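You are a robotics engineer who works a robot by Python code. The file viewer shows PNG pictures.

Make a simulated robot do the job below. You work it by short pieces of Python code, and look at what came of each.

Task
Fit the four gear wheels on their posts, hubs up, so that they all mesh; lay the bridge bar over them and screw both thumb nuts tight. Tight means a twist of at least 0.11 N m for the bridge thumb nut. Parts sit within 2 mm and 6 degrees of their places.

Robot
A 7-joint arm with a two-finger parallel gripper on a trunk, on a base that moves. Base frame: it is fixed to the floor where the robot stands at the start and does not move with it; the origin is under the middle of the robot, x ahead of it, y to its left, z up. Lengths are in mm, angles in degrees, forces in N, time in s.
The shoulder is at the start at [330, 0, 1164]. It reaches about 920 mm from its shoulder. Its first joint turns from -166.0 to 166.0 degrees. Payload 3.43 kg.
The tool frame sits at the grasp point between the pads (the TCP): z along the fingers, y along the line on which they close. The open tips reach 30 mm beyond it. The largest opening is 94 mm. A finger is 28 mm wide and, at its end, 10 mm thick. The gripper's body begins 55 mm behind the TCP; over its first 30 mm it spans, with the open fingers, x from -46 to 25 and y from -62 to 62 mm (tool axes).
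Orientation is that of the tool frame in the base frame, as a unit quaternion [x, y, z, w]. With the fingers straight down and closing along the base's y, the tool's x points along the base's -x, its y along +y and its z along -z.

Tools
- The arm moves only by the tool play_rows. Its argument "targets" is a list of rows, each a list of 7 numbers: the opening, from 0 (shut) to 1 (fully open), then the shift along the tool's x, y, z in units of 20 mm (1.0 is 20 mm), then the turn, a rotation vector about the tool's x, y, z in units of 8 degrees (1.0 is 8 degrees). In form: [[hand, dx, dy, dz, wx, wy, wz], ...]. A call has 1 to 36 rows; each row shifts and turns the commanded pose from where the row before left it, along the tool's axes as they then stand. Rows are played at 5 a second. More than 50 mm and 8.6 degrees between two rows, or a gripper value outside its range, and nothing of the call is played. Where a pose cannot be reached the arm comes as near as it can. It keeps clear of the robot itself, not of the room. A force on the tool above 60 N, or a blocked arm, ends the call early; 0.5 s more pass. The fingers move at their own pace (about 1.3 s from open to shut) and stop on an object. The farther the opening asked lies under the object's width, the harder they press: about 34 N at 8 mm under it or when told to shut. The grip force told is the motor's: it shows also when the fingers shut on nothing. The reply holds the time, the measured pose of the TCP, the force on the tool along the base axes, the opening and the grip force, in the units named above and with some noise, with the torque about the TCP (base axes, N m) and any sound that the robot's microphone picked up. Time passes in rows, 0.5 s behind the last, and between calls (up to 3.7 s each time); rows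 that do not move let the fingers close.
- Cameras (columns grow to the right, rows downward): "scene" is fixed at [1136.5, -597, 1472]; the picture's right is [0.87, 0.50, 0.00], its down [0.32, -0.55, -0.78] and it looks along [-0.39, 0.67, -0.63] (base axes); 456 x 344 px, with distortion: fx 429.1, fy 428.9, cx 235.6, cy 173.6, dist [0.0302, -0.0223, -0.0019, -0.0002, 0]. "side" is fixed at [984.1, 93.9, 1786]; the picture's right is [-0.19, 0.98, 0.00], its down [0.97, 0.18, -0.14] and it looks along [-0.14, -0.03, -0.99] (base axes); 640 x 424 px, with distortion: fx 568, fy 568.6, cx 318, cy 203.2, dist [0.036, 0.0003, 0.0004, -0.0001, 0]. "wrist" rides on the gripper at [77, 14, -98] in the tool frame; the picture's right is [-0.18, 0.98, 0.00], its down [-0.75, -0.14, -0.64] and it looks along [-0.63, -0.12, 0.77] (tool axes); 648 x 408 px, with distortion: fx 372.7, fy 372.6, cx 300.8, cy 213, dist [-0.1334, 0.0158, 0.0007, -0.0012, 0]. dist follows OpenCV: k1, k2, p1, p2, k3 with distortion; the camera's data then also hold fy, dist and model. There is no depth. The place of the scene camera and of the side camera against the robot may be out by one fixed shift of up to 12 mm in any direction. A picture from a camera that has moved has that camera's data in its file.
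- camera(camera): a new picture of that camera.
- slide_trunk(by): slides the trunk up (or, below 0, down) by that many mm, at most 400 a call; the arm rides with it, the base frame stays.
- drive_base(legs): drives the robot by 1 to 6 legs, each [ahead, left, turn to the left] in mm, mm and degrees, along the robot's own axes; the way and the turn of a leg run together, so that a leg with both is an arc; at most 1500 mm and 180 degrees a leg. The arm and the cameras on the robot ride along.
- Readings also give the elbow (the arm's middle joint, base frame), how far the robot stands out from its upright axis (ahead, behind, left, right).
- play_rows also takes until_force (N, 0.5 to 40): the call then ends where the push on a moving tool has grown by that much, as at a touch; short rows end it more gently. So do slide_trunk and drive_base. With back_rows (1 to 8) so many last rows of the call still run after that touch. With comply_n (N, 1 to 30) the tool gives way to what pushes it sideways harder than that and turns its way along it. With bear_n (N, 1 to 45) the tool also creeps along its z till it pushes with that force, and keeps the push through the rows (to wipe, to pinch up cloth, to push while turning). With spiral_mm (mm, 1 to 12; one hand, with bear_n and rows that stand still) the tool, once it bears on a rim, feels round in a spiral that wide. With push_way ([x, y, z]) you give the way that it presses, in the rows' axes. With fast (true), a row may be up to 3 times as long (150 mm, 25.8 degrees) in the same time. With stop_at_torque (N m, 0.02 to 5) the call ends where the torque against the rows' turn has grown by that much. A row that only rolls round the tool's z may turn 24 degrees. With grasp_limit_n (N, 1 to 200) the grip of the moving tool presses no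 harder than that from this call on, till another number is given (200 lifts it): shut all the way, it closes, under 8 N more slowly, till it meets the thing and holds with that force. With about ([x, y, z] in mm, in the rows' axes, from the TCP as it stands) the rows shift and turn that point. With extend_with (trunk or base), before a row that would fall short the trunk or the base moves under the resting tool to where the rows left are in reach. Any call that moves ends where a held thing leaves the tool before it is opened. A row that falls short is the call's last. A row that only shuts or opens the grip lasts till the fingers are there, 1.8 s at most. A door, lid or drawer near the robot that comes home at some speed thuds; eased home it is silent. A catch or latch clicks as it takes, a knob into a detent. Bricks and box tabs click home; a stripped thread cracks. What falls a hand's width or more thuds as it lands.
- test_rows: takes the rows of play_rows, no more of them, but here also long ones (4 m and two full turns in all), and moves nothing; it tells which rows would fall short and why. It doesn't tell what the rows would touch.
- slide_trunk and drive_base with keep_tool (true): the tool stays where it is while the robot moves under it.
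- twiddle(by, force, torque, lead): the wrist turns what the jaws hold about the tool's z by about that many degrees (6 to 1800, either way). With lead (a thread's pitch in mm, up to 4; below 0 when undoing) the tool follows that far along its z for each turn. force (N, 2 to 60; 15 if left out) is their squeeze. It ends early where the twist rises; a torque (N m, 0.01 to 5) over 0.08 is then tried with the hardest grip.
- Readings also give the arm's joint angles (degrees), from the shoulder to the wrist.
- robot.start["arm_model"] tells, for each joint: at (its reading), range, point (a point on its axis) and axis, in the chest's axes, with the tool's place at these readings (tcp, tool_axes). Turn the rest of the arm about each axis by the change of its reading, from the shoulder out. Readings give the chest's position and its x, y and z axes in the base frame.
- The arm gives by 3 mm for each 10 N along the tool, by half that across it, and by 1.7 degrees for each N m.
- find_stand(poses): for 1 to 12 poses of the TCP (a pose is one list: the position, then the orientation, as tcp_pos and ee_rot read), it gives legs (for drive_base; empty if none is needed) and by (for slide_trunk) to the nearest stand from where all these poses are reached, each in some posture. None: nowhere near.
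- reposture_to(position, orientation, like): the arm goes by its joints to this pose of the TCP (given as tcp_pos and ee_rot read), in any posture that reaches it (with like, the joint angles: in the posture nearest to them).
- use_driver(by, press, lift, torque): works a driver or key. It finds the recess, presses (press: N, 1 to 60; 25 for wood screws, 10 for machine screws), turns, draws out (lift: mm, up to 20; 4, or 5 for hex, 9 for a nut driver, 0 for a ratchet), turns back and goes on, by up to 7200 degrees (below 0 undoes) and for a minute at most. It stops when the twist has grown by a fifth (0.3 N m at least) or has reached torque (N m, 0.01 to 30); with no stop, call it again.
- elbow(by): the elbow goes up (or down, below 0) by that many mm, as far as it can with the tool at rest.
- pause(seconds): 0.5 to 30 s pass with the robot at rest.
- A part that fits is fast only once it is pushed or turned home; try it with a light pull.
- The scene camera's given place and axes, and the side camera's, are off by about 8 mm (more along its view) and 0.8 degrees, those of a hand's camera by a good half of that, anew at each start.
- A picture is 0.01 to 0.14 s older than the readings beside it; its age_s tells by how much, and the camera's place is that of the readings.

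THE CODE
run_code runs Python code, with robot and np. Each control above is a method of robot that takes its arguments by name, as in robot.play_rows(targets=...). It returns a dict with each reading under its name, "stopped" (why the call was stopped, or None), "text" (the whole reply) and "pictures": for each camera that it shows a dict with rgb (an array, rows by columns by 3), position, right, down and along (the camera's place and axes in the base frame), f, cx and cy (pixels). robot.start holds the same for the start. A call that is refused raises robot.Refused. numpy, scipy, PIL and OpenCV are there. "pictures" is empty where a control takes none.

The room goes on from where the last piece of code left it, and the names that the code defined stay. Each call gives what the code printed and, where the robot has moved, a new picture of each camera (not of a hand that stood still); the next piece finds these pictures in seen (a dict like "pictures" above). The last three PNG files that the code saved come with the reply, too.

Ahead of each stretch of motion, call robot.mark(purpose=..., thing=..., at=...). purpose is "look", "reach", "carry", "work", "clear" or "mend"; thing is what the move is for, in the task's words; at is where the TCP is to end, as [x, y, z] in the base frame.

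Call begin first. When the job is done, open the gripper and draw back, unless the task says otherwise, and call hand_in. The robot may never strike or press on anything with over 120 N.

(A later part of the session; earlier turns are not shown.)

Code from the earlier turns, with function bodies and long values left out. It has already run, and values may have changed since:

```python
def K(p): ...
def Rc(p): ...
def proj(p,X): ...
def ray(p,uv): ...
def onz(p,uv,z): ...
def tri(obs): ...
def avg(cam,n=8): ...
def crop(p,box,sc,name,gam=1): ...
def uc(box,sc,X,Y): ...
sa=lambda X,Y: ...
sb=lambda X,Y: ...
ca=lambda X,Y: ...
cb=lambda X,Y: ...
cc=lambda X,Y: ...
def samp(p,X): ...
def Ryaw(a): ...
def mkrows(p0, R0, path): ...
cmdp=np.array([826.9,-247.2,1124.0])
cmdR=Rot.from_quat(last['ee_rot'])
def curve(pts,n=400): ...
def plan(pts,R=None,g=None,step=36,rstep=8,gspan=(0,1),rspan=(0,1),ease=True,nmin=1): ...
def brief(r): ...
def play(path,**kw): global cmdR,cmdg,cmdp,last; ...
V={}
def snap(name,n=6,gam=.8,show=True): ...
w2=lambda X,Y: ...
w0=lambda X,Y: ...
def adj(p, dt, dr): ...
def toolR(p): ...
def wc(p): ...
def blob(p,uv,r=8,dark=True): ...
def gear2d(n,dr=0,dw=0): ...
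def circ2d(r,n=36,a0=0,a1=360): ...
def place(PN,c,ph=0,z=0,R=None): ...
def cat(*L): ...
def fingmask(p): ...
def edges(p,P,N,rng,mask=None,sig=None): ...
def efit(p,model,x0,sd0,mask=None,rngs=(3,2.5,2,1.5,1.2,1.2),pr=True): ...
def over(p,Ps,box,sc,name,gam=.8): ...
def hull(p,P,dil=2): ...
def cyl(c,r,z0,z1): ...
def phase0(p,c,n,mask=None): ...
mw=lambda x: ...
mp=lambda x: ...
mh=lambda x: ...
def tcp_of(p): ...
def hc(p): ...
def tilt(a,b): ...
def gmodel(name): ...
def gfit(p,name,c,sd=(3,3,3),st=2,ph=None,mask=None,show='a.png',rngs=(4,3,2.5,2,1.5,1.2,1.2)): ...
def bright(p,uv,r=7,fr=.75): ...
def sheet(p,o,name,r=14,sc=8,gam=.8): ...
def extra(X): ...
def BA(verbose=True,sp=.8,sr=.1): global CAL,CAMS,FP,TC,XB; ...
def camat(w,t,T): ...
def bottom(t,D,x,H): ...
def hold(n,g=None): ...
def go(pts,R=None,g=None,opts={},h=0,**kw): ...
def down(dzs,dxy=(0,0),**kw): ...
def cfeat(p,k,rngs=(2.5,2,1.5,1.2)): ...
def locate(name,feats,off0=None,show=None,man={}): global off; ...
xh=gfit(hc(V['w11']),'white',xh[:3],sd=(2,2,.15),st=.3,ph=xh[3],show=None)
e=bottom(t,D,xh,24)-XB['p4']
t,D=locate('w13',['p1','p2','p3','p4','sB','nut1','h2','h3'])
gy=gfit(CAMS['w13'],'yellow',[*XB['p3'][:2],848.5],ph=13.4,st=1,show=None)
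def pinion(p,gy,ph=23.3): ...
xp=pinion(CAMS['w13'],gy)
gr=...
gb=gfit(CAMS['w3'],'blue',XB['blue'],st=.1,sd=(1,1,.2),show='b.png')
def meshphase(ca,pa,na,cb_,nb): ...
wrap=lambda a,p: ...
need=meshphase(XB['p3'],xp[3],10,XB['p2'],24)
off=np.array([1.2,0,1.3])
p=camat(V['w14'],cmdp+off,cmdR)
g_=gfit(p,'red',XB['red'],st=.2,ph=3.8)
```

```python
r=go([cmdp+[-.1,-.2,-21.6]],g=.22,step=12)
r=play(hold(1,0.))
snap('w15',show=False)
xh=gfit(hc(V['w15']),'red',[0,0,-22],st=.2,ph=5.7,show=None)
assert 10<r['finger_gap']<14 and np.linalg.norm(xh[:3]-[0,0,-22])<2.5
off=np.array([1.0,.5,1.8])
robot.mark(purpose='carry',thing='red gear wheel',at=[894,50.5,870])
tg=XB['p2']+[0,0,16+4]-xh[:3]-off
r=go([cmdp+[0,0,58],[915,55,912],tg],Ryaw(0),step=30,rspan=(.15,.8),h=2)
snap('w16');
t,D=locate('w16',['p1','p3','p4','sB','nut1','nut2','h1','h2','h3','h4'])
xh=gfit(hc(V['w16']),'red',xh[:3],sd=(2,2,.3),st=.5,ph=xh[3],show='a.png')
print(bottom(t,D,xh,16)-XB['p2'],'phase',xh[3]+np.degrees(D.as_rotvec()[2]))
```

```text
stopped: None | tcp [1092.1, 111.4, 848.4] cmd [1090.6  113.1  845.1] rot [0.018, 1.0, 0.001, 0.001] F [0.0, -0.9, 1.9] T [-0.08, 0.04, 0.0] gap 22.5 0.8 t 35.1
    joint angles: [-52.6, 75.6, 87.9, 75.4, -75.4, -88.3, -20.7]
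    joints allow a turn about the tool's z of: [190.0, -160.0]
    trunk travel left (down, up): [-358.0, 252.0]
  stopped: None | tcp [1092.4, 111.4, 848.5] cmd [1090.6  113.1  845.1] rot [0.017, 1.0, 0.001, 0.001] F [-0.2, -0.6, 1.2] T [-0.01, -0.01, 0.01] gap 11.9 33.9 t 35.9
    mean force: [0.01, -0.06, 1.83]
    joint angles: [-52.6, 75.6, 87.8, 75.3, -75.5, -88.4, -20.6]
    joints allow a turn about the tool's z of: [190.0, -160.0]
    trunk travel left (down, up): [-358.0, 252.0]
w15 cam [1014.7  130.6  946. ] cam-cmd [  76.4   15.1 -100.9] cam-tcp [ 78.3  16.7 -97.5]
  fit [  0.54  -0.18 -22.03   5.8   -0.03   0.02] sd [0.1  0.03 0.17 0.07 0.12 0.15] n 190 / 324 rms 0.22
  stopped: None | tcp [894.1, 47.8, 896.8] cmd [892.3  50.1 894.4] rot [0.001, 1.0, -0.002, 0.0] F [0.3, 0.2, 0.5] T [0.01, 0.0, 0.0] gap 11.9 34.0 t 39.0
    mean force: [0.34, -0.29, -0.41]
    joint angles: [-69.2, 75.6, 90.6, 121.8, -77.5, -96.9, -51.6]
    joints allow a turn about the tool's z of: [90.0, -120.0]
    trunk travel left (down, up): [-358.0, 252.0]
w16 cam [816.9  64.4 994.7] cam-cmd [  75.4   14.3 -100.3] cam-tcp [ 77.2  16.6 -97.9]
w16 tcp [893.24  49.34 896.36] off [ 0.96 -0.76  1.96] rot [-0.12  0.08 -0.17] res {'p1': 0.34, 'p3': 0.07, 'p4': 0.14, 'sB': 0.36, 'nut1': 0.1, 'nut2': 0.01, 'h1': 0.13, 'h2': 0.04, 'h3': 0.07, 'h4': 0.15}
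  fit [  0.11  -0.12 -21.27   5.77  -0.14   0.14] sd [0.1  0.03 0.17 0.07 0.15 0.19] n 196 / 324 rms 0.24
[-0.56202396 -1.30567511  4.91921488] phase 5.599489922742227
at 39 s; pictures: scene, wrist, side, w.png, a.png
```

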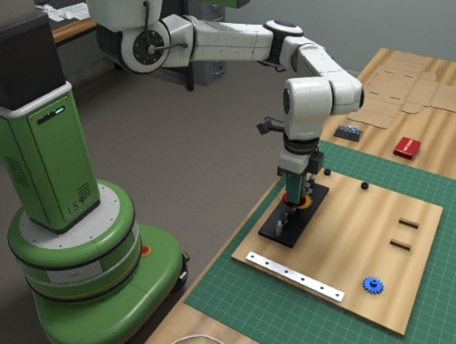

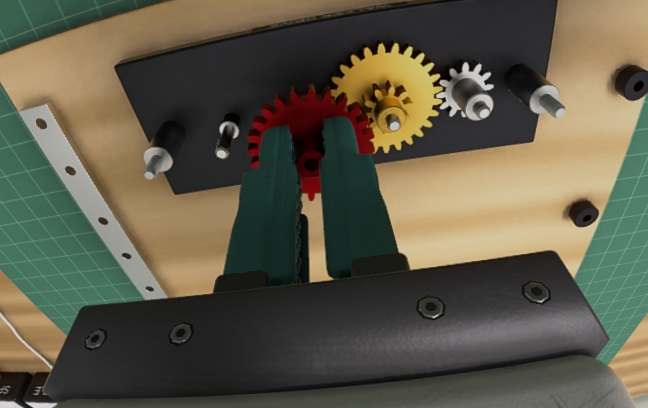

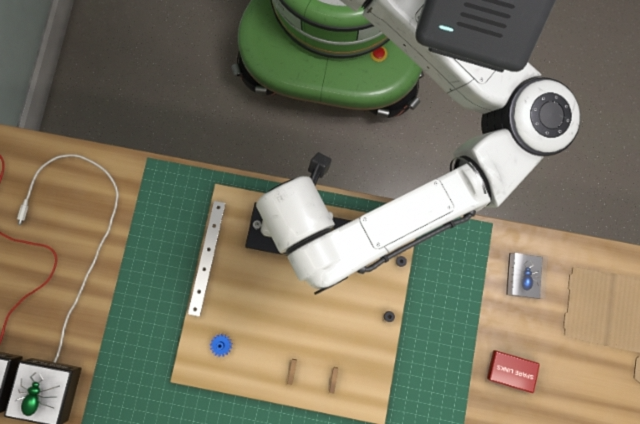

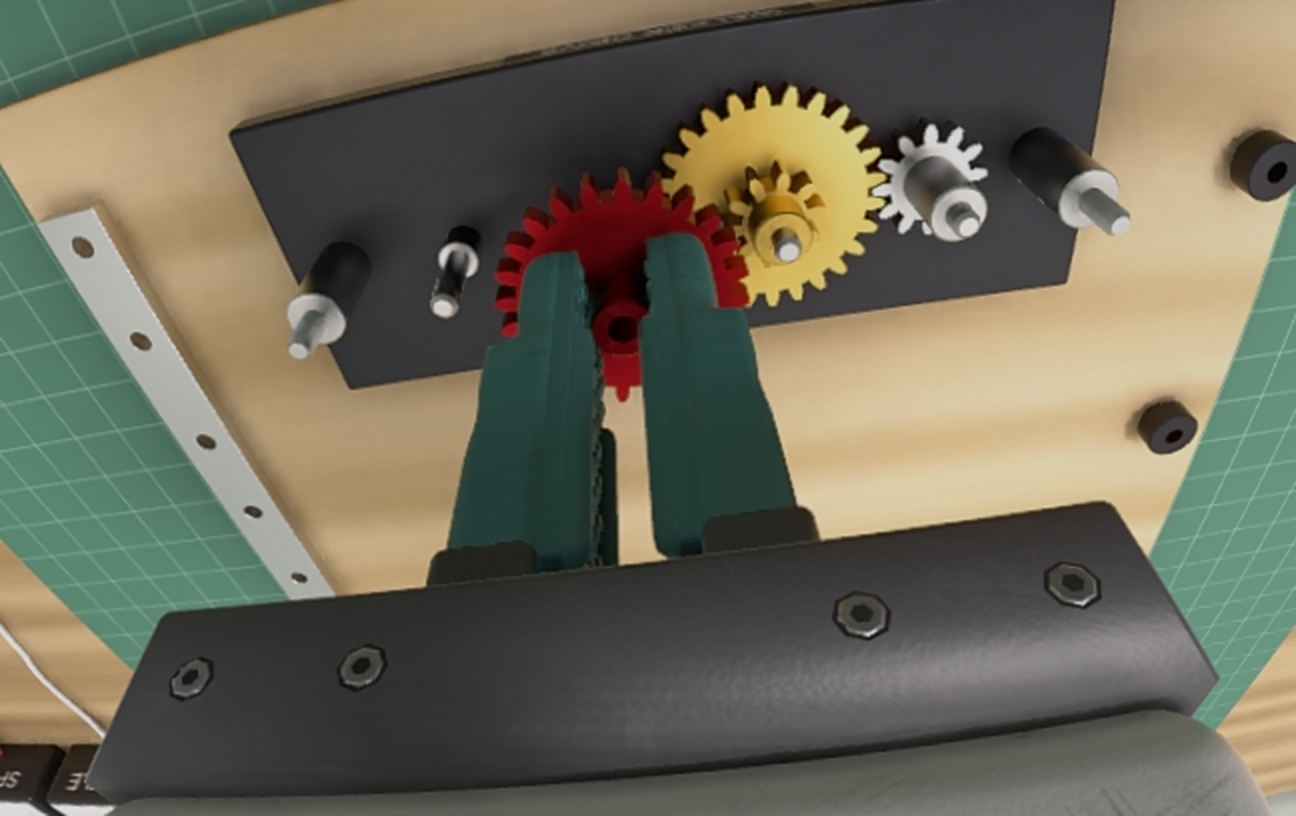

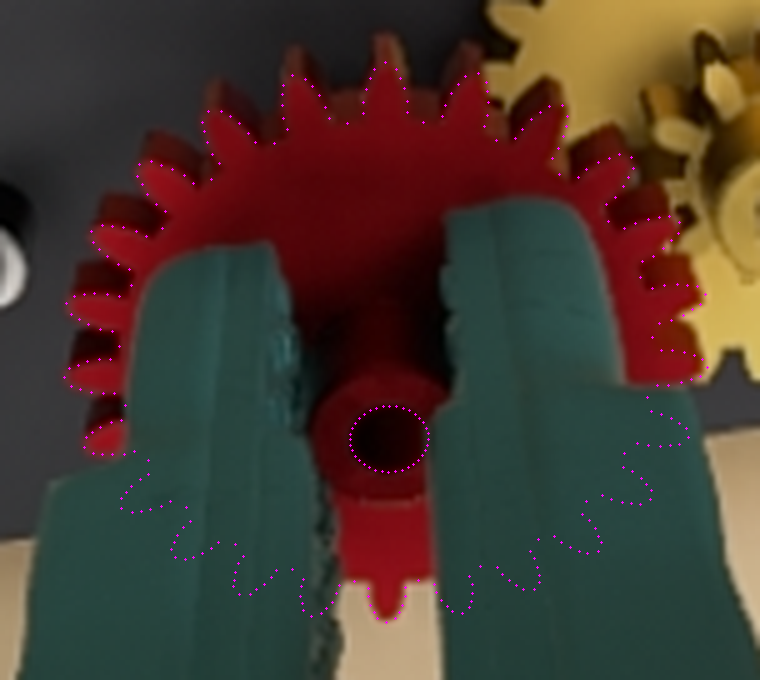

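```python
gy=gfit(CAMS['w16'],'yellow',[*XB['p3'][:2],848.5],ph=13.4,st=1,show=None,mask=hull(hc(V['w16']),cyl(xh[:3],26.5,-16,-10)))
xh[:3]=[.42,-.15,-21.8];xh[4:6]=0
r=go([cmdp+[.15,.65,-3.6]],nmin=3)
snap('w17',show=False)
t,D=locate('w17',['p1','p3','p4','sB','nut1','nut2','h0','h1','h2','h3','h4'])
e=bottom(t,D,xh,16)-XB['p2'];print(e)
if np.linalg.norm(e[:2])<.8 and abs(gy[3]-13.4)<1:
    r=down([.6,1,1.2,1.5,2,3,3,2,1.5,1.5,2,2,1.5],dxy=-e[:2]*.8,until_force=8)
    snap('w18')
    t,D=locate('w18',['p1','p3','p4','sB','h0','h1','h2','h3']);print('top',t+D.apply(xh[:3]))
```

```text
fit [893.5   84.7  848.89  13.31  -0.48  -0.21] sd [0.09 0.05 0.21 0.04 0.14 0.13] n 241 / 348 rms 0.26
  stopped: None | tcp [893.2, 50.6, 893.1] cmd [892.4  50.8 890.8] rot [0.001, 1.0, -0.002, 0.0] F [0.0, 0.1, -0.4] T [-0.01, 0.01, 0.0] gap 11.9 33.4 t 40.1
    joint angles: [-69.7, 75.2, 91.2, 121.6, -76.9, -96.5, -51.1]
    joints allow a turn about the tool's z of: [90.0, -120.0]
    trunk travel left (down, up): [-358.0, 252.0]
w17 cam [816.4  65.2 990.7] cam-cmd [ 76.   14.4 -99.9] cam-tcp [ 76.8  14.6 -97.6]
w17 tcp [893.28  51.46 891.67] off [0.85 0.71 0.87] rot [-0.1   0.06 -0.14] res {'p1': 0.35, 'p3': 0.2, 'p4': 0.27, 'sB': 0.48, 'nut1': 0.08, 'nut2': 0.11, 'h0': 0.09, 'h1': 0.05, 'h2': 0.01, 'h3': 0.15, 'h4': 0.12}
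[-0.15747826  0.82447476 -0.30370211]
at 40 s; pictures: scene, wrist, side
```

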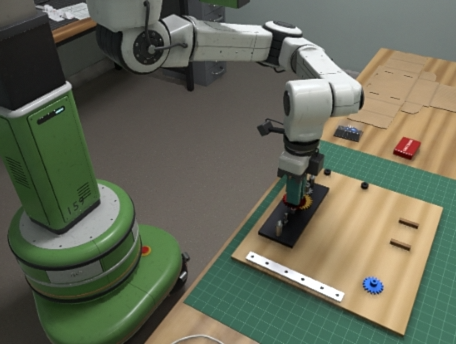

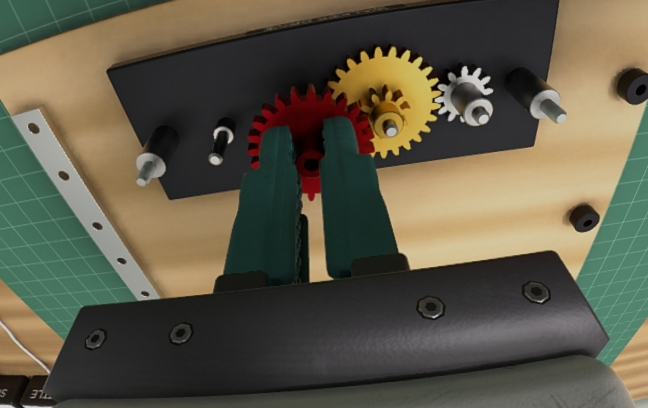

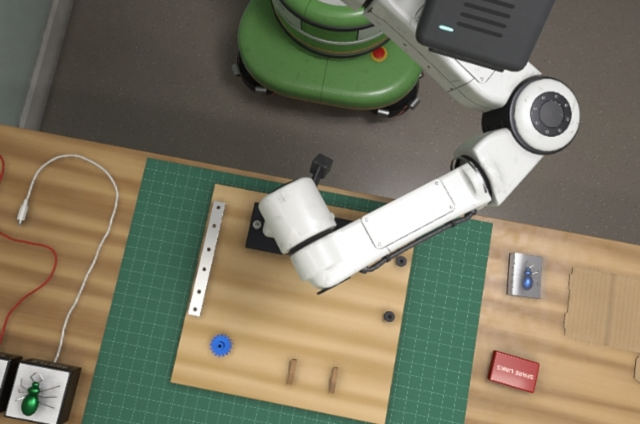

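```python
r=down([.3,.8,1.2,1.5,2,3,3,2,1.5,1.5,2,2,1.5],dxy=-e[:2]*.8,until_force=8)
snap('w18')
t,D=locate('w18',['p1','p3','p4','sB','h0','h1','h2','h3']);print('top',t+D.apply(xh[:3]))
gr=gfit(CAMS['w18'],'red',t+D.apply(xh[:3]),ph=5.6,st=1,show=None)
need=meshphase(XB['p2'],gr[3],24,XB['p1'],17);print(need,wrap(need-gb[3],360/17))
```

```text
stopped: None | tcp [894.2, 49.2, 870.3] cmd [892.6  50.1 868.5] rot [0.001, 1.0, -0.002, 0.0] F [-0.3, 0.1, 0.3] T [0.01, 0.02, 0.01] gap 11.9 33.7 t 43.1
    joint angles: [-70.0, 73.5, 93.5, 120.8, -74.2, -95.3, -50.3]
    joints allow a turn about the tool's z of: [90.0, -130.0]
    trunk travel left (down, up): [-358.0, 252.0]
w18 cam [817.2  66.2 968.9] cam-cmd [  75.4   16.1 -100.4] cam-tcp [ 77.   17.  -98.6]
w18 tcp [893.83  50.7  870.73] off [1.27 0.61 2.23] rot [-0.11  0.07 -0.18] res {'p1': 0.33, 'p3': 0.08, 'p4': 0.27, 'sB': 0.31, 'h0': 0.04, 'h1': 0.09, 'h2': 0.14, 'h3': 0.09}
top [894.22238631  50.50746403 848.93035016]
  fit [893.81  50.59 849.62   5.5   -0.44   0.08] sd [0.09 0.03 0.17 0.07 0.16 0.21] n 181 / 324 rms 0.25
8.402681851725362 5.520381767544309
at 43 s; pictures: scene, wrist, side, w.png
```

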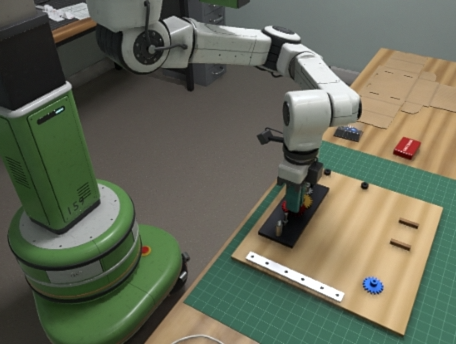

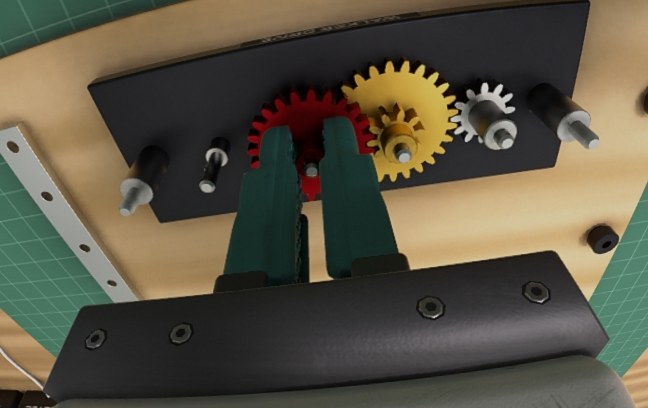

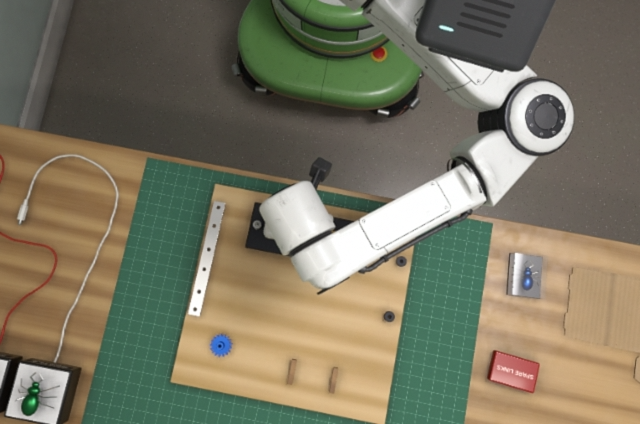

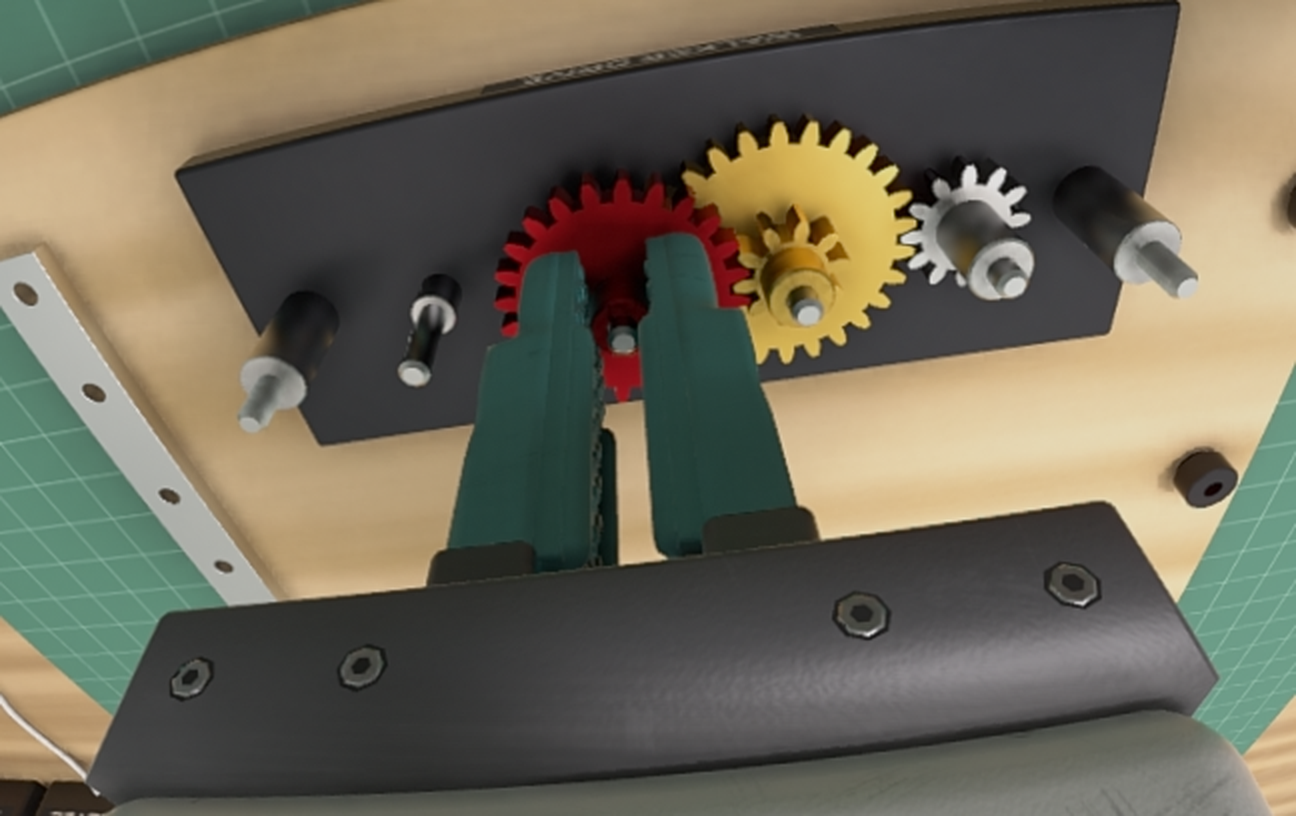

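```python
p_=cmdp-[0,0,.9]
r=play([(p_,cmdR,0.),(p_,cmdR,0.),(p_,cmdR,.2)])
robot.mark(purpose='reach',thing='blue gear wheel',at=[1100.7,-45.3,848])
off=np.array([1.3,0,2.4])
r=go([cmdp+[0,0,22],cmdp+[0,0,44],[1096,-44,910],np.array([1100.7,-45.3,868])-off],Ryaw(-5.5),g=.28,step=32,rspan=(.3,.9),gspan=(.45,.5),h=0)
snap('w19',show=False)
p=camat(V['w19'],cmdp+off,cmdR);g_=gfit(p,'blue',XB['blue'],st=.2,ph=2.9);d=g_[:3]-cmdp-off;print(d)
```

```text
stopped: None | tcp [893.2, 49.5, 871.1] cmd [892.6  50.1 867.6] rot [0.001, 1.0, -0.002, 0.0] F [-0.1, 0.1, 1.2] T [0.0, 0.02, 0.02] gap 18.8 0.2 t 44.1
    mean force: [-0.39, -0.53, 1.04]
    joint angles: [-70.0, 73.4, 93.6, 120.7, -74.0, -95.3, -50.2]
    joints allow a turn about the tool's z of: [90.0, -130.0]
    trunk travel left (down, up): [-358.0, 252.0]
  stopped: None | tcp [1101.4, -47.1, 867.7] cmd [1099.4  -45.3  865.6] rot [0.048, 0.999, -0.002, 0.0] F [0.3, 0.5, -0.4] T [0.0, 0.0, -0.02] gap 26.9 0.1 t 47.4
    joint angles: [-36.2, 76.2, 85.6, 76.1, -75.8, -90.7, -33.7]
    joints allow a turn about the tool's z of: [200.0, -140.0]
    trunk travel left (down, up): [-358.0, 252.0]
w19 cam [1027.   -24.   965.3] cam-cmd [ 74.1  14.3 -99.7] cam-tcp [ 76.3  15.9 -97.6]
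  fit [1099.98  -44.58  826.94    2.7     0.11    0.1 ] sd [0.15 0.04 0.29 0.07 0.15 0.14] n 202 / 240 rms 0.21
[ -0.71762868   0.71644276 -41.05957863]
at 47 s; pictures: scene, wrist, side, a.png
```

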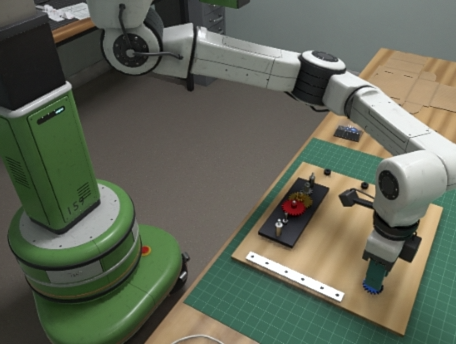

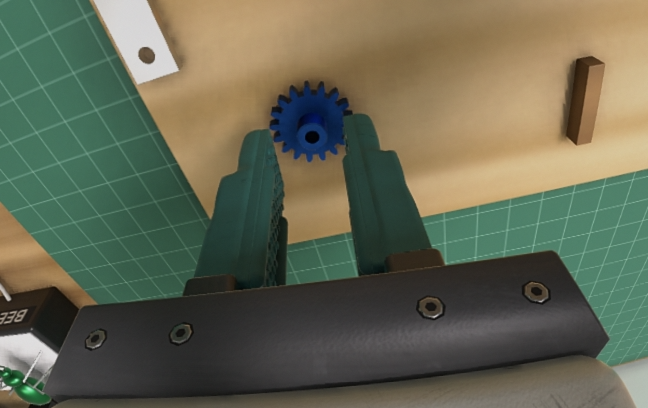

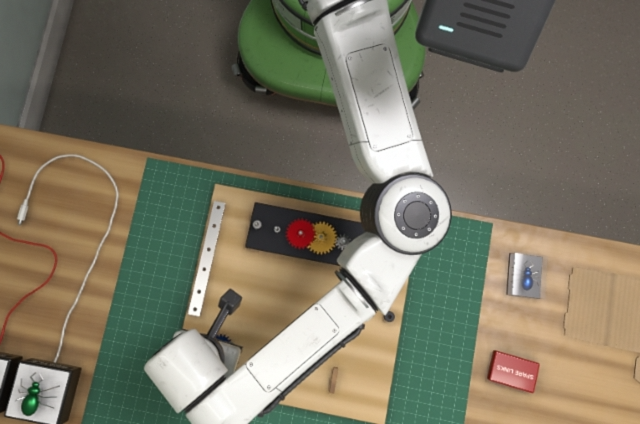

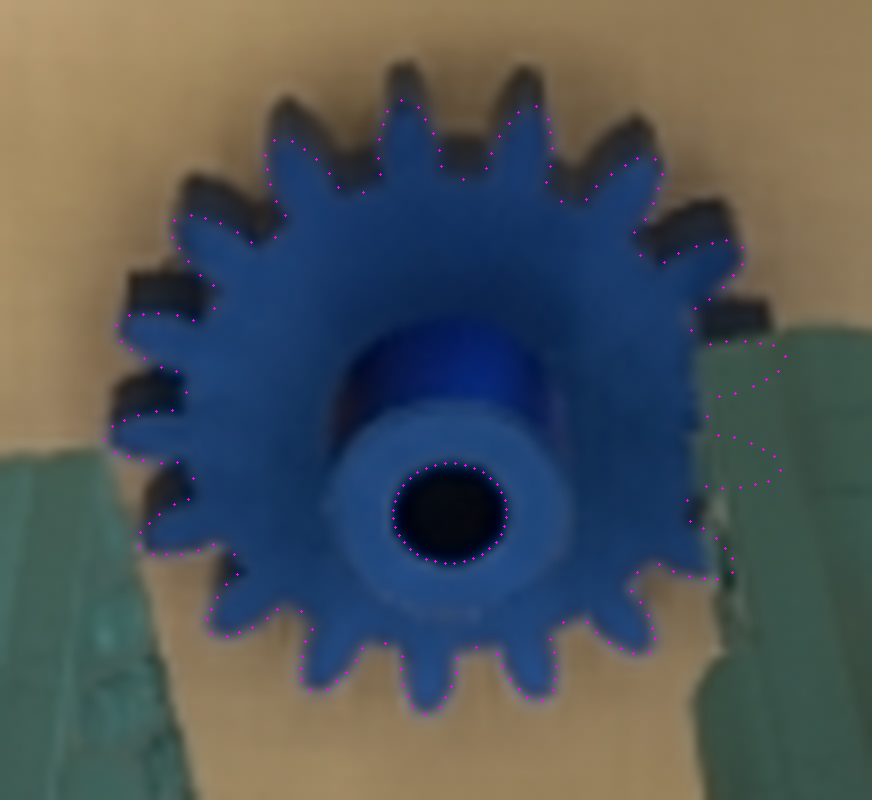

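```python
r=go([cmdp+[-.4,.4,-19.6]],g=.22,step=12)
r=play(hold(1,0.))
snap('w20',show=False)
xh=gfit(hc(V['w20']),'blue',[0,0,-22],st=.2,ph=8.2,show=None);xh0=xh.copy()
assert 10<r['finger_gap']<14 and np.linalg.norm(xh[:3]-[0,0,-22])<2.5
off=np.array([1.0,.5,1.6])
robot.mark(purpose='carry',thing='blue gear wheel',at=[894,9.3,870])
tg=XB['p1']+[0,0,16+3.5]-xh[:3]-off
r=go([cmdp+[0,0,58],[918,9,912],tg],Ryaw(0),step=30,rspan=(.15,.8),h=2)
snap('w21');
t,D=locate('w21',['p2','p3','p4','nut2','h0','h1','h2','h3','h4'])
xh=gfit(hc(V['w21']),'blue',xh[:3],sd=(2,2,.3),st=.5,ph=xh[3],show='a.png')
print(bottom(t,D,xh,16)-XB['p1'],'phase',xh[3]+np.degrees(D.as_rotvec()[2]))
gr=gfit(CAMS['w21'],'red',[*XB['p2'][:2],848.5],ph=5.5,st=1,show=None,mask=hull(hc(V['w21']),cyl(xh[:3],19.5,-16,-10)))
print('need',meshphase(XB['p2'],gr[3],24,XB['p1'],17))
```

```text
stopped: None | tcp [1099.7, -46.5, 847.6] cmd [1099.   -44.9  846. ] rot [0.048, 0.999, -0.002, -0.001] F [0.3, 0.1, 0.6] T [-0.03, 0.0, -0.02] gap 19.8 0.0 t 48.8
    joint angles: [-36.1, 75.5, 87.7, 75.2, -75.6, -88.4, -33.4]
    joints allow a turn about the tool's z of: [200.0, -140.0]
    trunk travel left (down, up): [-358.0, 252.0]
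  stopped: None | tcp [1100.7, -46.2, 849.5] cmd [1099.   -44.9  846. ] rot [0.048, 0.999, -0.002, -0.001] F [-0.3, 0.1, -0.6] T [0.0, -0.01, 0.01] gap 11.7 33.9 t 49.4
    mean force: [0.42, 0.21, 0.26]
    joint angles: [-36.1, 75.5, 87.7, 75.2, -75.6, -88.5, -33.4]
    joints allow a turn about the tool's z of: [200.0, -140.0]
    trunk travel left (down, up): [-358.0, 252.0]
w20 cam [1025.1  -24.2  947.6] cam-cmd [  75.5   13.5 -101.6] cam-tcp [ 77.4  14.7 -98.1]
  fit [ -0.09  -0.26 -22.32   8.05   0.07   0.04] sd [0.22 0.05 0.36 0.12 0.18 0.18] n 79 / 240 rms 0.17
  stopped: None | tcp [893.3, 5.7, 894.5] cmd [893.    8.9 894.4] rot [0.003, 1.0, 0.001, 0.001] F [-0.2, -0.4, -0.4] T [0.0, -0.01, 0.05] gap 11.7 34.0 t 52.5
    mean force: [-0.05, -0.17, -0.58]
    joint angles: [-62.6, 74.8, 90.4, 122.4, -76.8, -97.7, -58.5]
    joints allow a turn about the tool's z of: [100.0, -120.0]
    trunk travel left (down, up): [-358.0, 252.0]
w21 cam [817.1  22.4 994.3] cam-cmd [ 75.9  13.5 -99.9] cam-tcp [ 76.2  16.7 -99.8]
w21 tcp [893.72   8.17 895.56] off [ 0.73 -0.77  1.17] rot [ 0.09  0.03 -0.28] res {'p2': 0.25, 'p3': 0.31, 'p4': 0.04, 'nut2': 0.03, 'h0': 0.08, 'h1': 0.03, 'h2': 0.07, 'h3': 0.05, 'h4': 0.02}
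  fit [ -0.23  -0.23 -22.13   8.16   0.     0.06] sd [0.17 0.05 0.28 0.12 0.26 0.28] n 82 / 240 rms 0.21
[-0.45420133 -1.1673212   3.2626922 ] phase 7.882686117669869
  fit [893.69  50.4  848.61   5.7   -0.18  -0.11] sd [0.09 0.04 0.2  0.04 0.13 0.13] n 289 / 324 rms 0.23
need 8.118251923189959
at 53 s; pictures: scene, wrist, side, w.png, a.png
```

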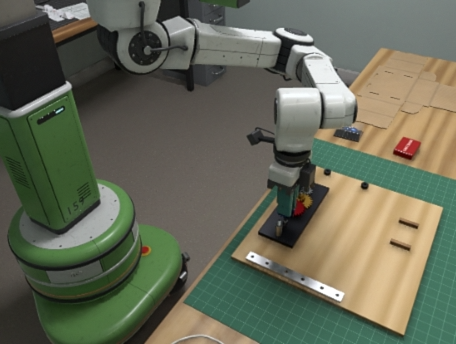

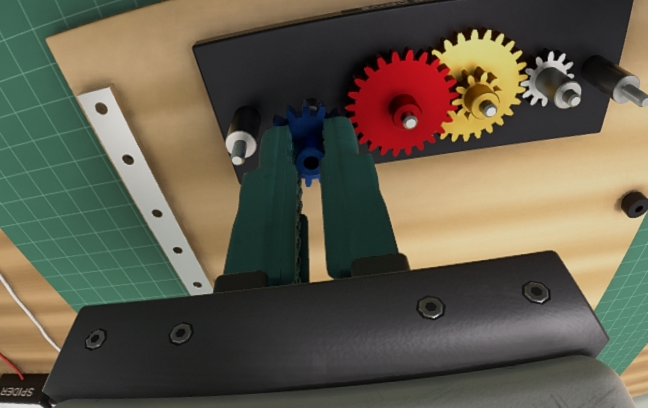

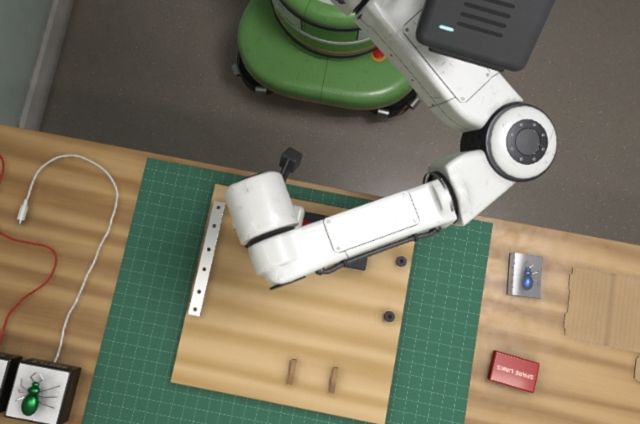

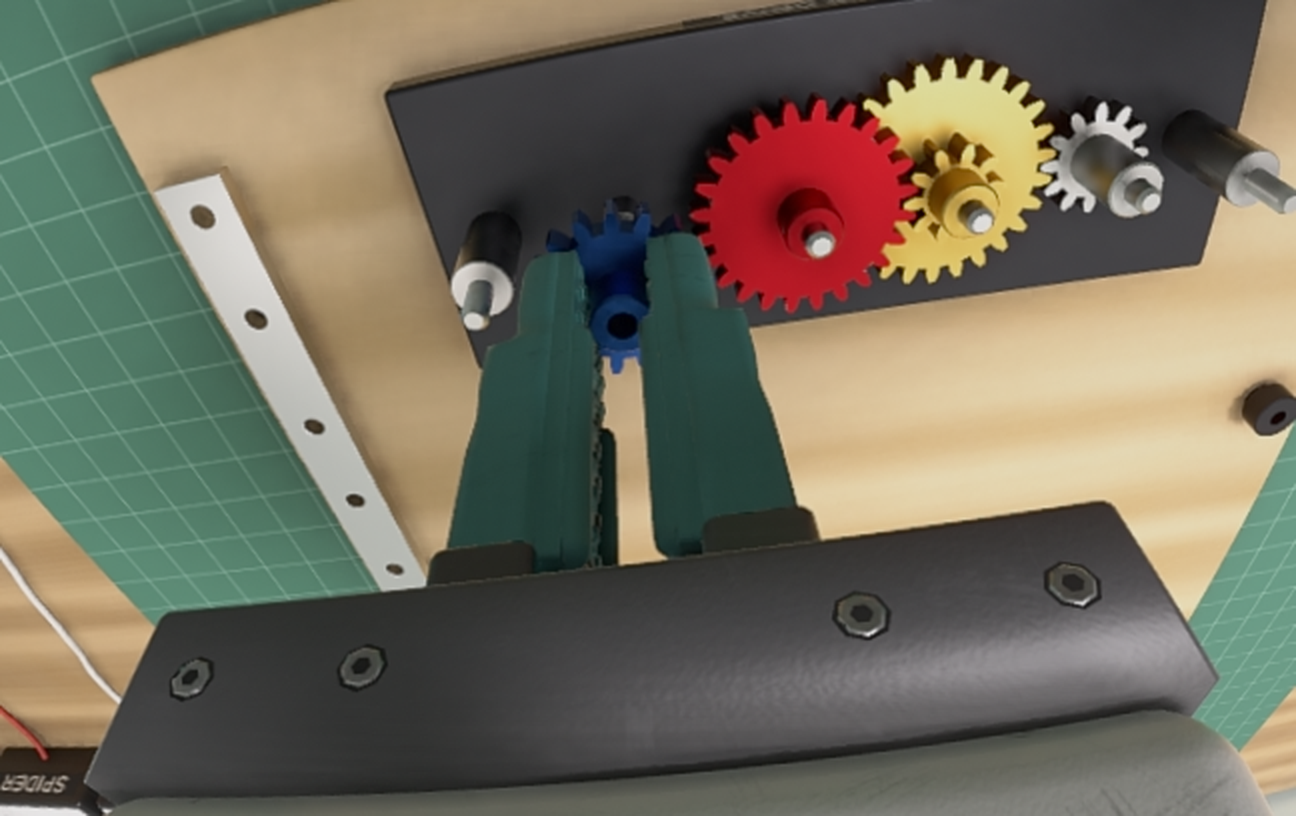

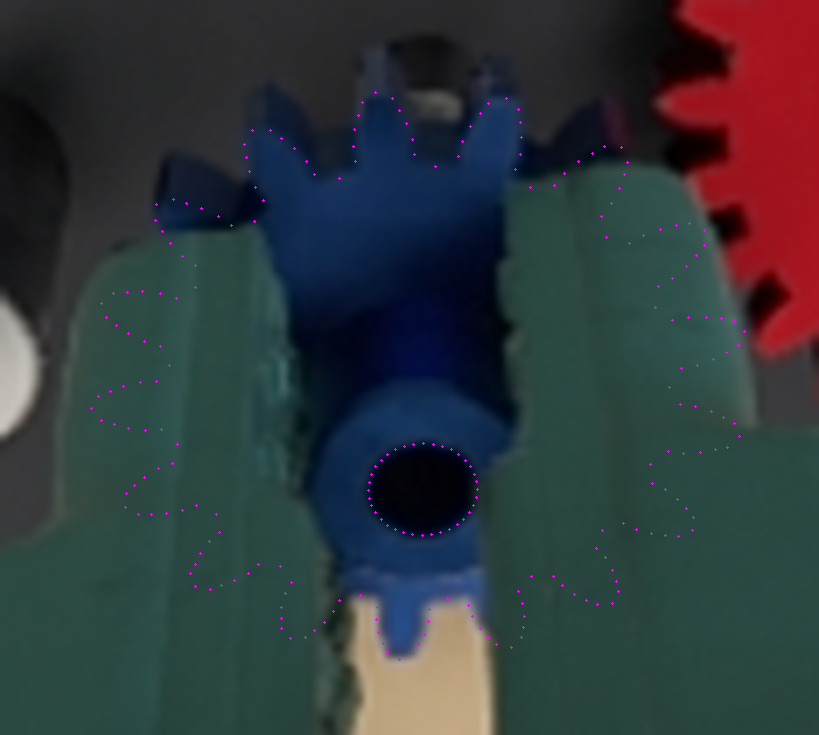

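```python
xh=(xh+xh0)/2
r=go([cmdp+[.15,.1,-2.6]],nmin=3)
snap('w22',show=False)
t,D=locate('w22',['p2','p3','p4','nut2','h0','h1','h2','h3','h4'])
e=bottom(t,D,xh,16)-XB['p1'];print(e)
if np.linalg.norm(e[:2])<1.0:
    r=down([.4+e[2]*.5,.8+e[2]*.5,1.2,1.5,2,3,3,2,1.5,1.5,2,2,1.5],dxy=-e[:2]*.8,until_force=8)
    snap('w23')
    t,D=locate('w23',['p2','p3','p4','h0','h1','h2','h3']);print('top',t+D.apply(xh[:3]))
```

```text
stopped: None | tcp [893.2, 7.2, 894.1] cmd [893.1   9.  891.8] rot [0.003, 1.0, 0.001, 0.001] F [-0.3, 0.4, -0.4] T [0.0, 0.01, 0.02] gap 11.7 34.5 t 53.3
    joint angles: [-62.8, 74.6, 90.7, 122.3, -76.5, -97.6, -58.3]
    joints allow a turn about the tool's z of: [100.0, -120.0]
    trunk travel left (down, up): [-358.0, 252.0]
w22 cam [816.9  23.5 992.1] cam-cmd [  76.2   14.5 -100.3] cam-tcp [ 76.3  16.3 -98. ]
w22 tcp [893.7    9.27 893.32] off [0.56 0.24 1.53] rot [ 0.11  0.01 -0.26] res {'p2': 0.15, 'p3': 0.34, 'p4': 0.11, 'nut2': 0.04, 'h0': 0.06, 'h1': 0.04, 'h2': 0.18, 'h3': 0.09, 'h4': 0.07}
[-0.38674997 -0.06456852  0.92271855]
  stopped: None | tcp [894.1, 7.6, 869.1] cmd [893.5   9.1 868.5] rot [0.003, 1.0, 0.001, 0.0] F [-0.3, -1.1, 0.0] T [-0.03, 0.04, 0.02] gap 11.7 33.7 t 56.2
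    joint angles: [-63.3, 73.5, 93.7, 121.3, -74.0, -95.4, -57.4]
    joints allow a turn about the tool's z of: [110.0, -120.0]
    trunk travel left (down, up): [-358.0, 252.0]
w23 cam [817.2  23.8 968.4] cam-cmd [ 76.3  14.7 -99.9] cam-tcp [ 76.9  16.2 -99.3]
w23 tcp [894.75   9.28 869.75] off [1.29 0.19 1.28] rot [ 0.1   0.05 -0.26] res {'p2': 0.28, 'p3': 0.27, 'p4': 0.04, 'h0': 0.03, 'h1': 0.08, 'h2': 0.07, 'h3': 0.03}
top [894.56773363   9.07262942 847.52357352]
at 56 s; pictures: scene, wrist, side, w.png
```

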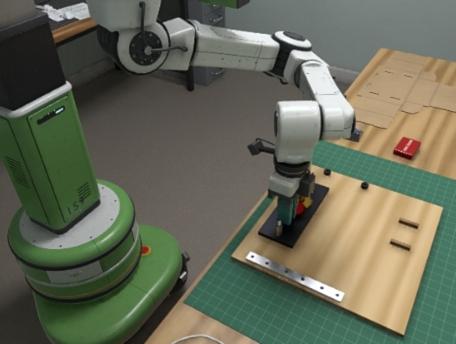

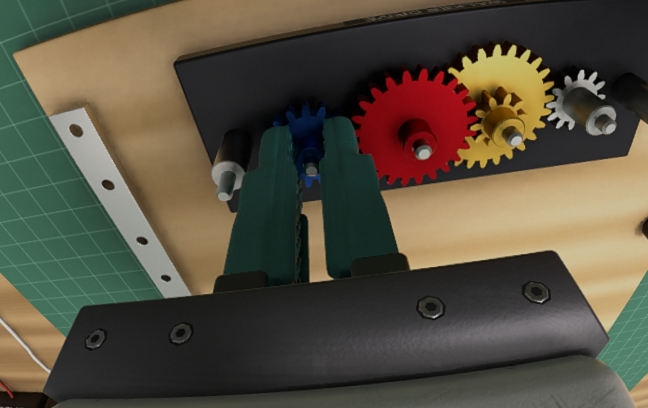

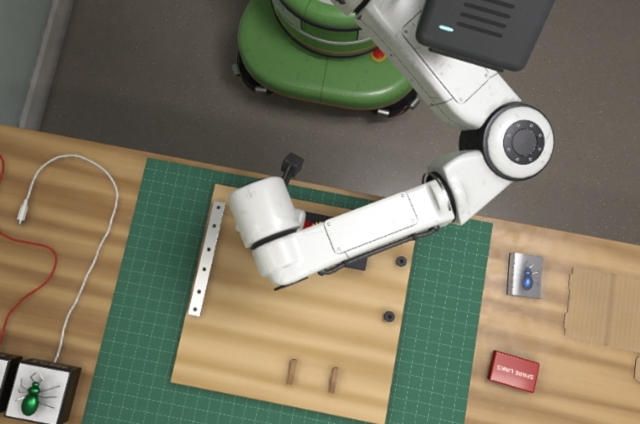

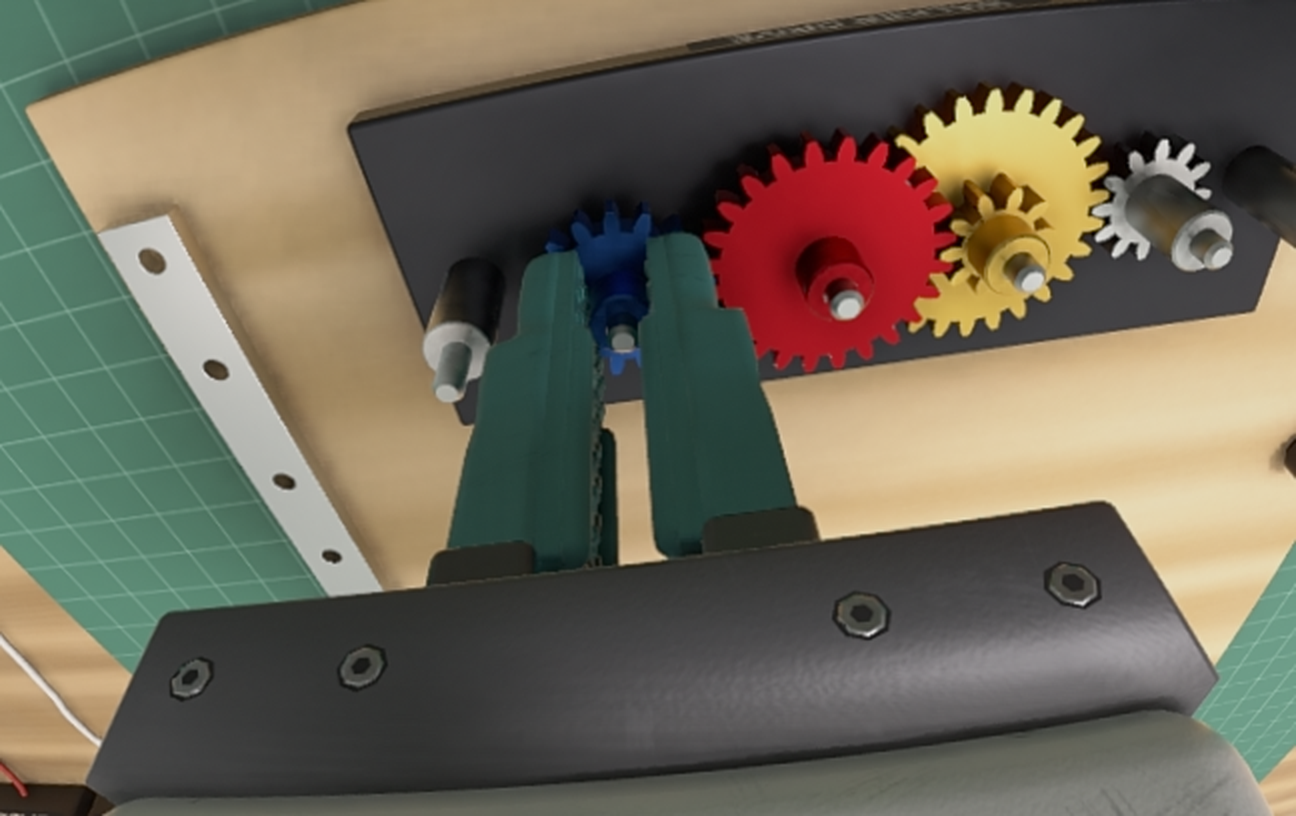

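```python
hs=np.array([np.linalg.norm((XB['h%d'%i]-XB['h0'])[:2]) for i in range(6)]);hs-=hs[-1]/2;print(hs)
def bar2d(hw,hl,rh):
    xs=np.linspace(-hl+1,hl-1,60);ys=np.linspace(-hw+1,hw-1,8)
    P=[np.c_[xs,0*xs+hw],np.c_[xs,0*xs-hw],np.c_[0*ys+hl,ys],np.c_[0*ys-hl,ys]];N=[np.tile([0,1],(60,1)),np.tile([0,-1],(60,1)),np.tile([1,0],(8,1)),np.tile([-1,0],(8,1))]
    for h,r_ in zip(hs,rh):a,b=circ2d(r_,24);P.append(a+[h,0]);N.append(b)
    return np.vstack(P),np.vstack(N)
bc=(XB['h0']+XB['h5'])/2;ba=np.degrees(np.arctan2(*(XB['h5']-XB['h0'])[1::-1]));print(bc,ba)
for k in('w9','w10','w21','w23'):
    efit(CAMS[k],lambda x:place(bar2d(x[3],x[4],[x[5]]+[x[6]]*4+[x[5]]),[x[0],x[1],816],x[2]),[*bc[:2],ba,10,98,3.3,3.3],[1,1,1,2,3,1,1],fingmask(V[k]))
robot.mark(purpose='clear',thing='blue gear wheel',at=[894,9,900])
r=play(hold(1,.19))
robot.mark(purpose='reach',thing='bridge bar',at=[963,-100,841.5])
off=np.array([1.2,0,1.3])
r=go([cmdp+[0,0,24],cmdp+[0,0,48],[961,-99,908],np.array([*bc[:2],862])-off],Ryaw(ba),g=.38,step=30,rspan=(.3,.9),gspan=(.45,.5),h=1)
snap('w24')
t,D=locate('w24',['h2','h3','h4'],show='b.png')
```

```text
[-88.14757414 -55.50874834 -14.26891435  20.03257808  58.30396694  88.14757414]
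[962.99184658 -99.94935756 815.99912334] -0.3020587224259194
  fit [ 963.08 -100.01   -0.42    9.96   98.      3.3     3.38] sd [0.03 0.03 0.04 0.03 3.   1.   0.02] n 140 / 280 rms 0.18
  fit [ 963.04 -100.02   -0.3    10.12   98.08    3.3     3.4 ] sd [0.03 0.03 0.04 0.04 3.   1.   0.02] n 121 / 280 rms 0.25
  fit [963.   -99.97  -0.24  10.14  98.     3.39   3.27] sd [0.04 0.04 0.03 0.04 0.08 0.04 0.03] n 187 / 280 rms 0.18
  fit [962.99 -99.94  -0.27  10.08  97.97   3.39   3.29] sd [0.04 0.05 0.04 0.05 0.08 0.04 0.03] n 144 / 280 rms 0.13
  stopped: None | tcp [894.3, 7.8, 868.7] cmd [893.5   9.1 868.5] rot [0.003, 1.0, 0.001, 0.0] F [0.9, -0.3, 0.7] T [0.01, 0.03, 0.06] gap 17.6 0.1 t 57.0
    mean force: [-0.51, -0.15, 0.08]
    joint angles: [-63.3, 73.5, 93.7, 121.2, -74.0, -95.3, -57.3]
    joints allow a turn about the tool's z of: [110.0, -120.0]
    trunk travel left (down, up): [-358.0, 252.0]
  stopped: None | tcp [961.5, -101.7, 861.0] cmd [961.8 -99.9 860.7] rot [0.003, 1.0, 0.001, 0.001] F [1.4, 0.1, 0.3] T [0.0, -0.02, -0.03] gap 35.7 0.1 t 59.6
    joint angles: [-41.1, 72.5, 90.2, 105.6, -73.0, -94.4, -63.4]
    joints allow a turn about the tool's z of: [240.0, -120.0]
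    trunk travel left (down, up): [-358.0, 252.0]
w24 cam [884.6 -86.1 959.8] cam-cmd [ 77.3  13.4 -99.1] cam-tcp [ 77.   15.2 -98.8]
w24 tcp [ 962.15 -101.35  860.45] off [ 0.36 -1.4  -0.25] rot [ 0.06 -0.08 -0.1 ] res {'h2': 0.1, 'h3': 0.1, 'h4': 0.02}
at 60 s; pictures: scene, wrist, side, w.png, b.png
```

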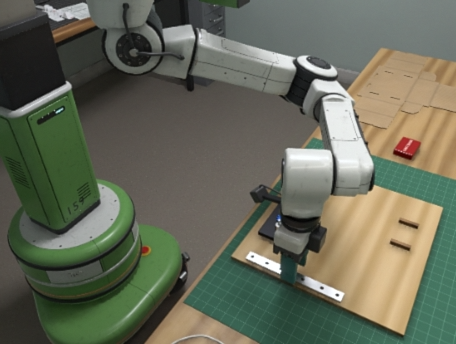

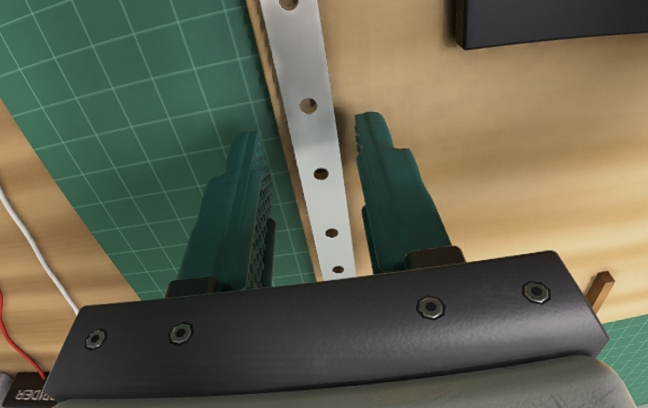

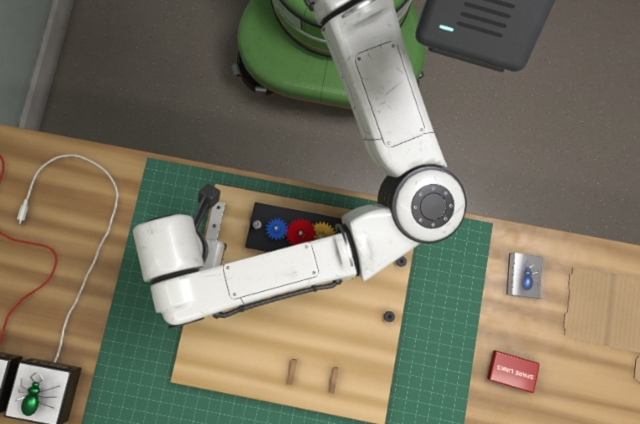

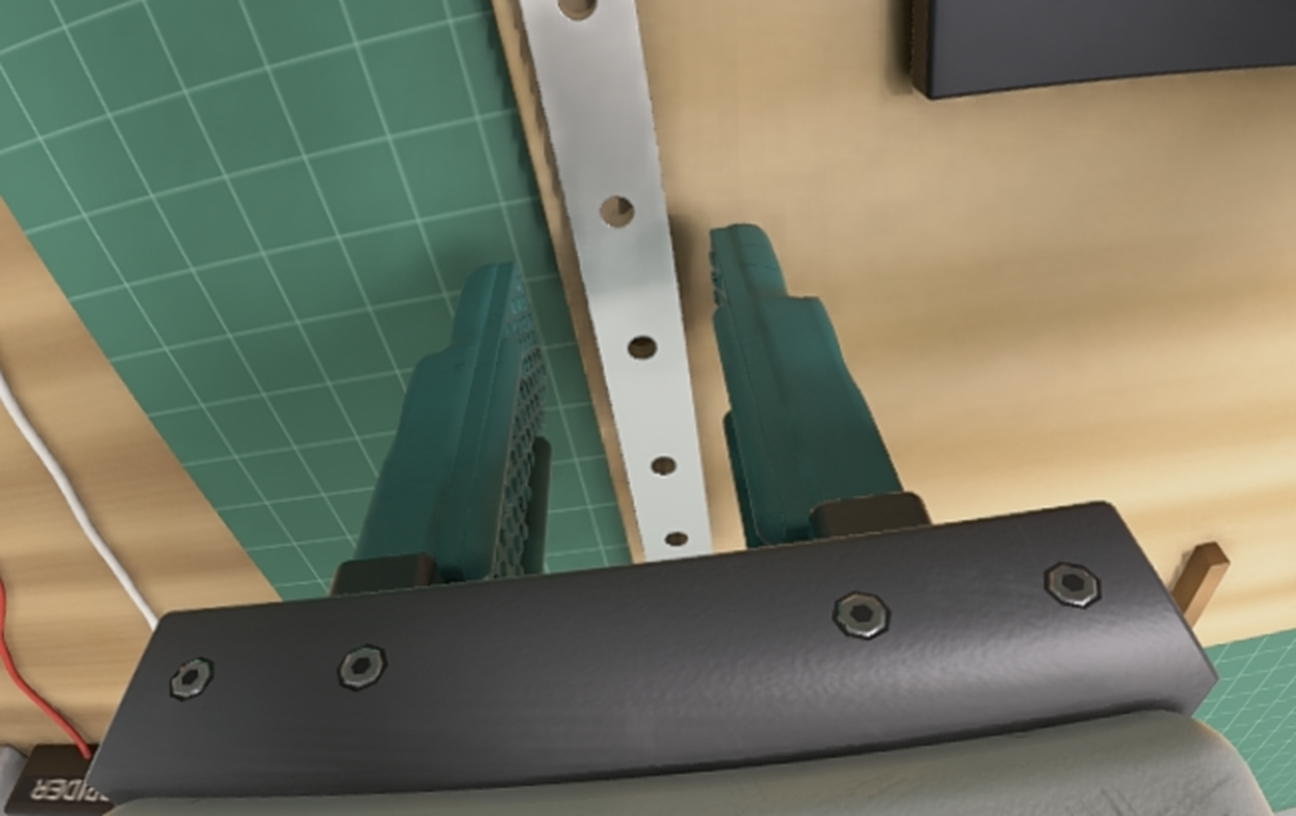

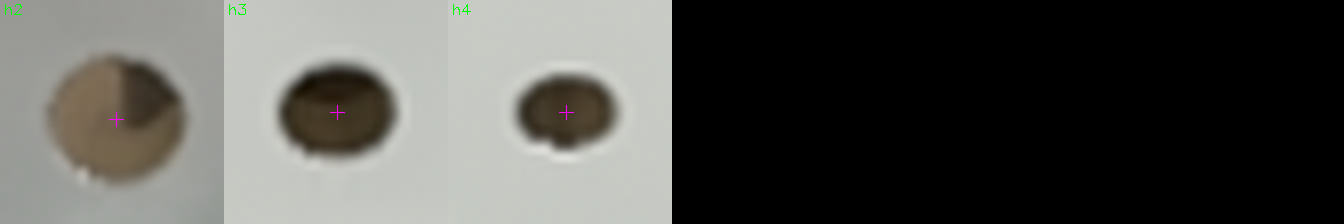

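```python
r=go([[962.3,-99.3,840.8]],g=.32,step=9,opts=dict(until_force=6))
r=play(hold(1,0.))
snap('w25')
BAR=bar2d(10.08,98,[3.39]+[3.3]*4+[3.39])
bm=lambda x:place(BAR,x[:3],x[3],0,tilt(*x[4:6]))
xb=efit(hc(V['w25']),bm,[0,0,-25.2,0,0,0],[2,2,2,1,.2,.2],fingmask(V['w25']),rngs=(5,4,3,2,1.5,1.2,1.2))
over(hc(V['w25']),[bm(xb)[0]],(220,0,420,300),4,'a.png')
```

```text
stopped: None | tcp [964.2, -100.7, 842.2] cmd [962.3 -99.3 840.8] rot [0.003, 1.0, 0.001, 0.001] F [0.3, 0.3, -1.0] T [0.01, 0.01, 0.02] gap 32.0 0.2 t 60.9
    joint angles: [-41.4, 71.0, 91.6, 104.4, -71.2, -93.1, -62.3]
    joints allow a turn about the tool's z of: [230.0, -120.0]
    trunk travel left (down, up): [-358.0, 252.0]
  stopped: None | tcp [964.0, -100.8, 843.8] cmd [962.3 -99.3 840.8] rot [0.003, 1.0, 0.001, 0.001] F [-0.2, 0.1, 0.3] T [-0.03, -0.02, 0.03] gap 19.4 34.1 t 61.6
    mean force: [0.17, -0.07, -0.23]
    joint angles: [-41.4, 71.1, 91.5, 104.4, -71.2, -93.2, -62.3]
    joints allow a turn about the tool's z of: [230.0, -120.0]
    trunk travel left (down, up): [-358.0, 252.0]
w25 cam [887.  -85.8 941.2] cam-cmd [  75.4   13.1 -100.4] cam-tcp [ 77.1  14.6 -97.4]
  fit [ -0.41  -0.2  -27.7    0.04   0.07  -0.58] sd [0.08 0.03 0.17 0.03 0.21 0.13] n 129 / 280 rms 0.32
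at 62 s; pictures: scene, wrist, side, w.png, a.png
```

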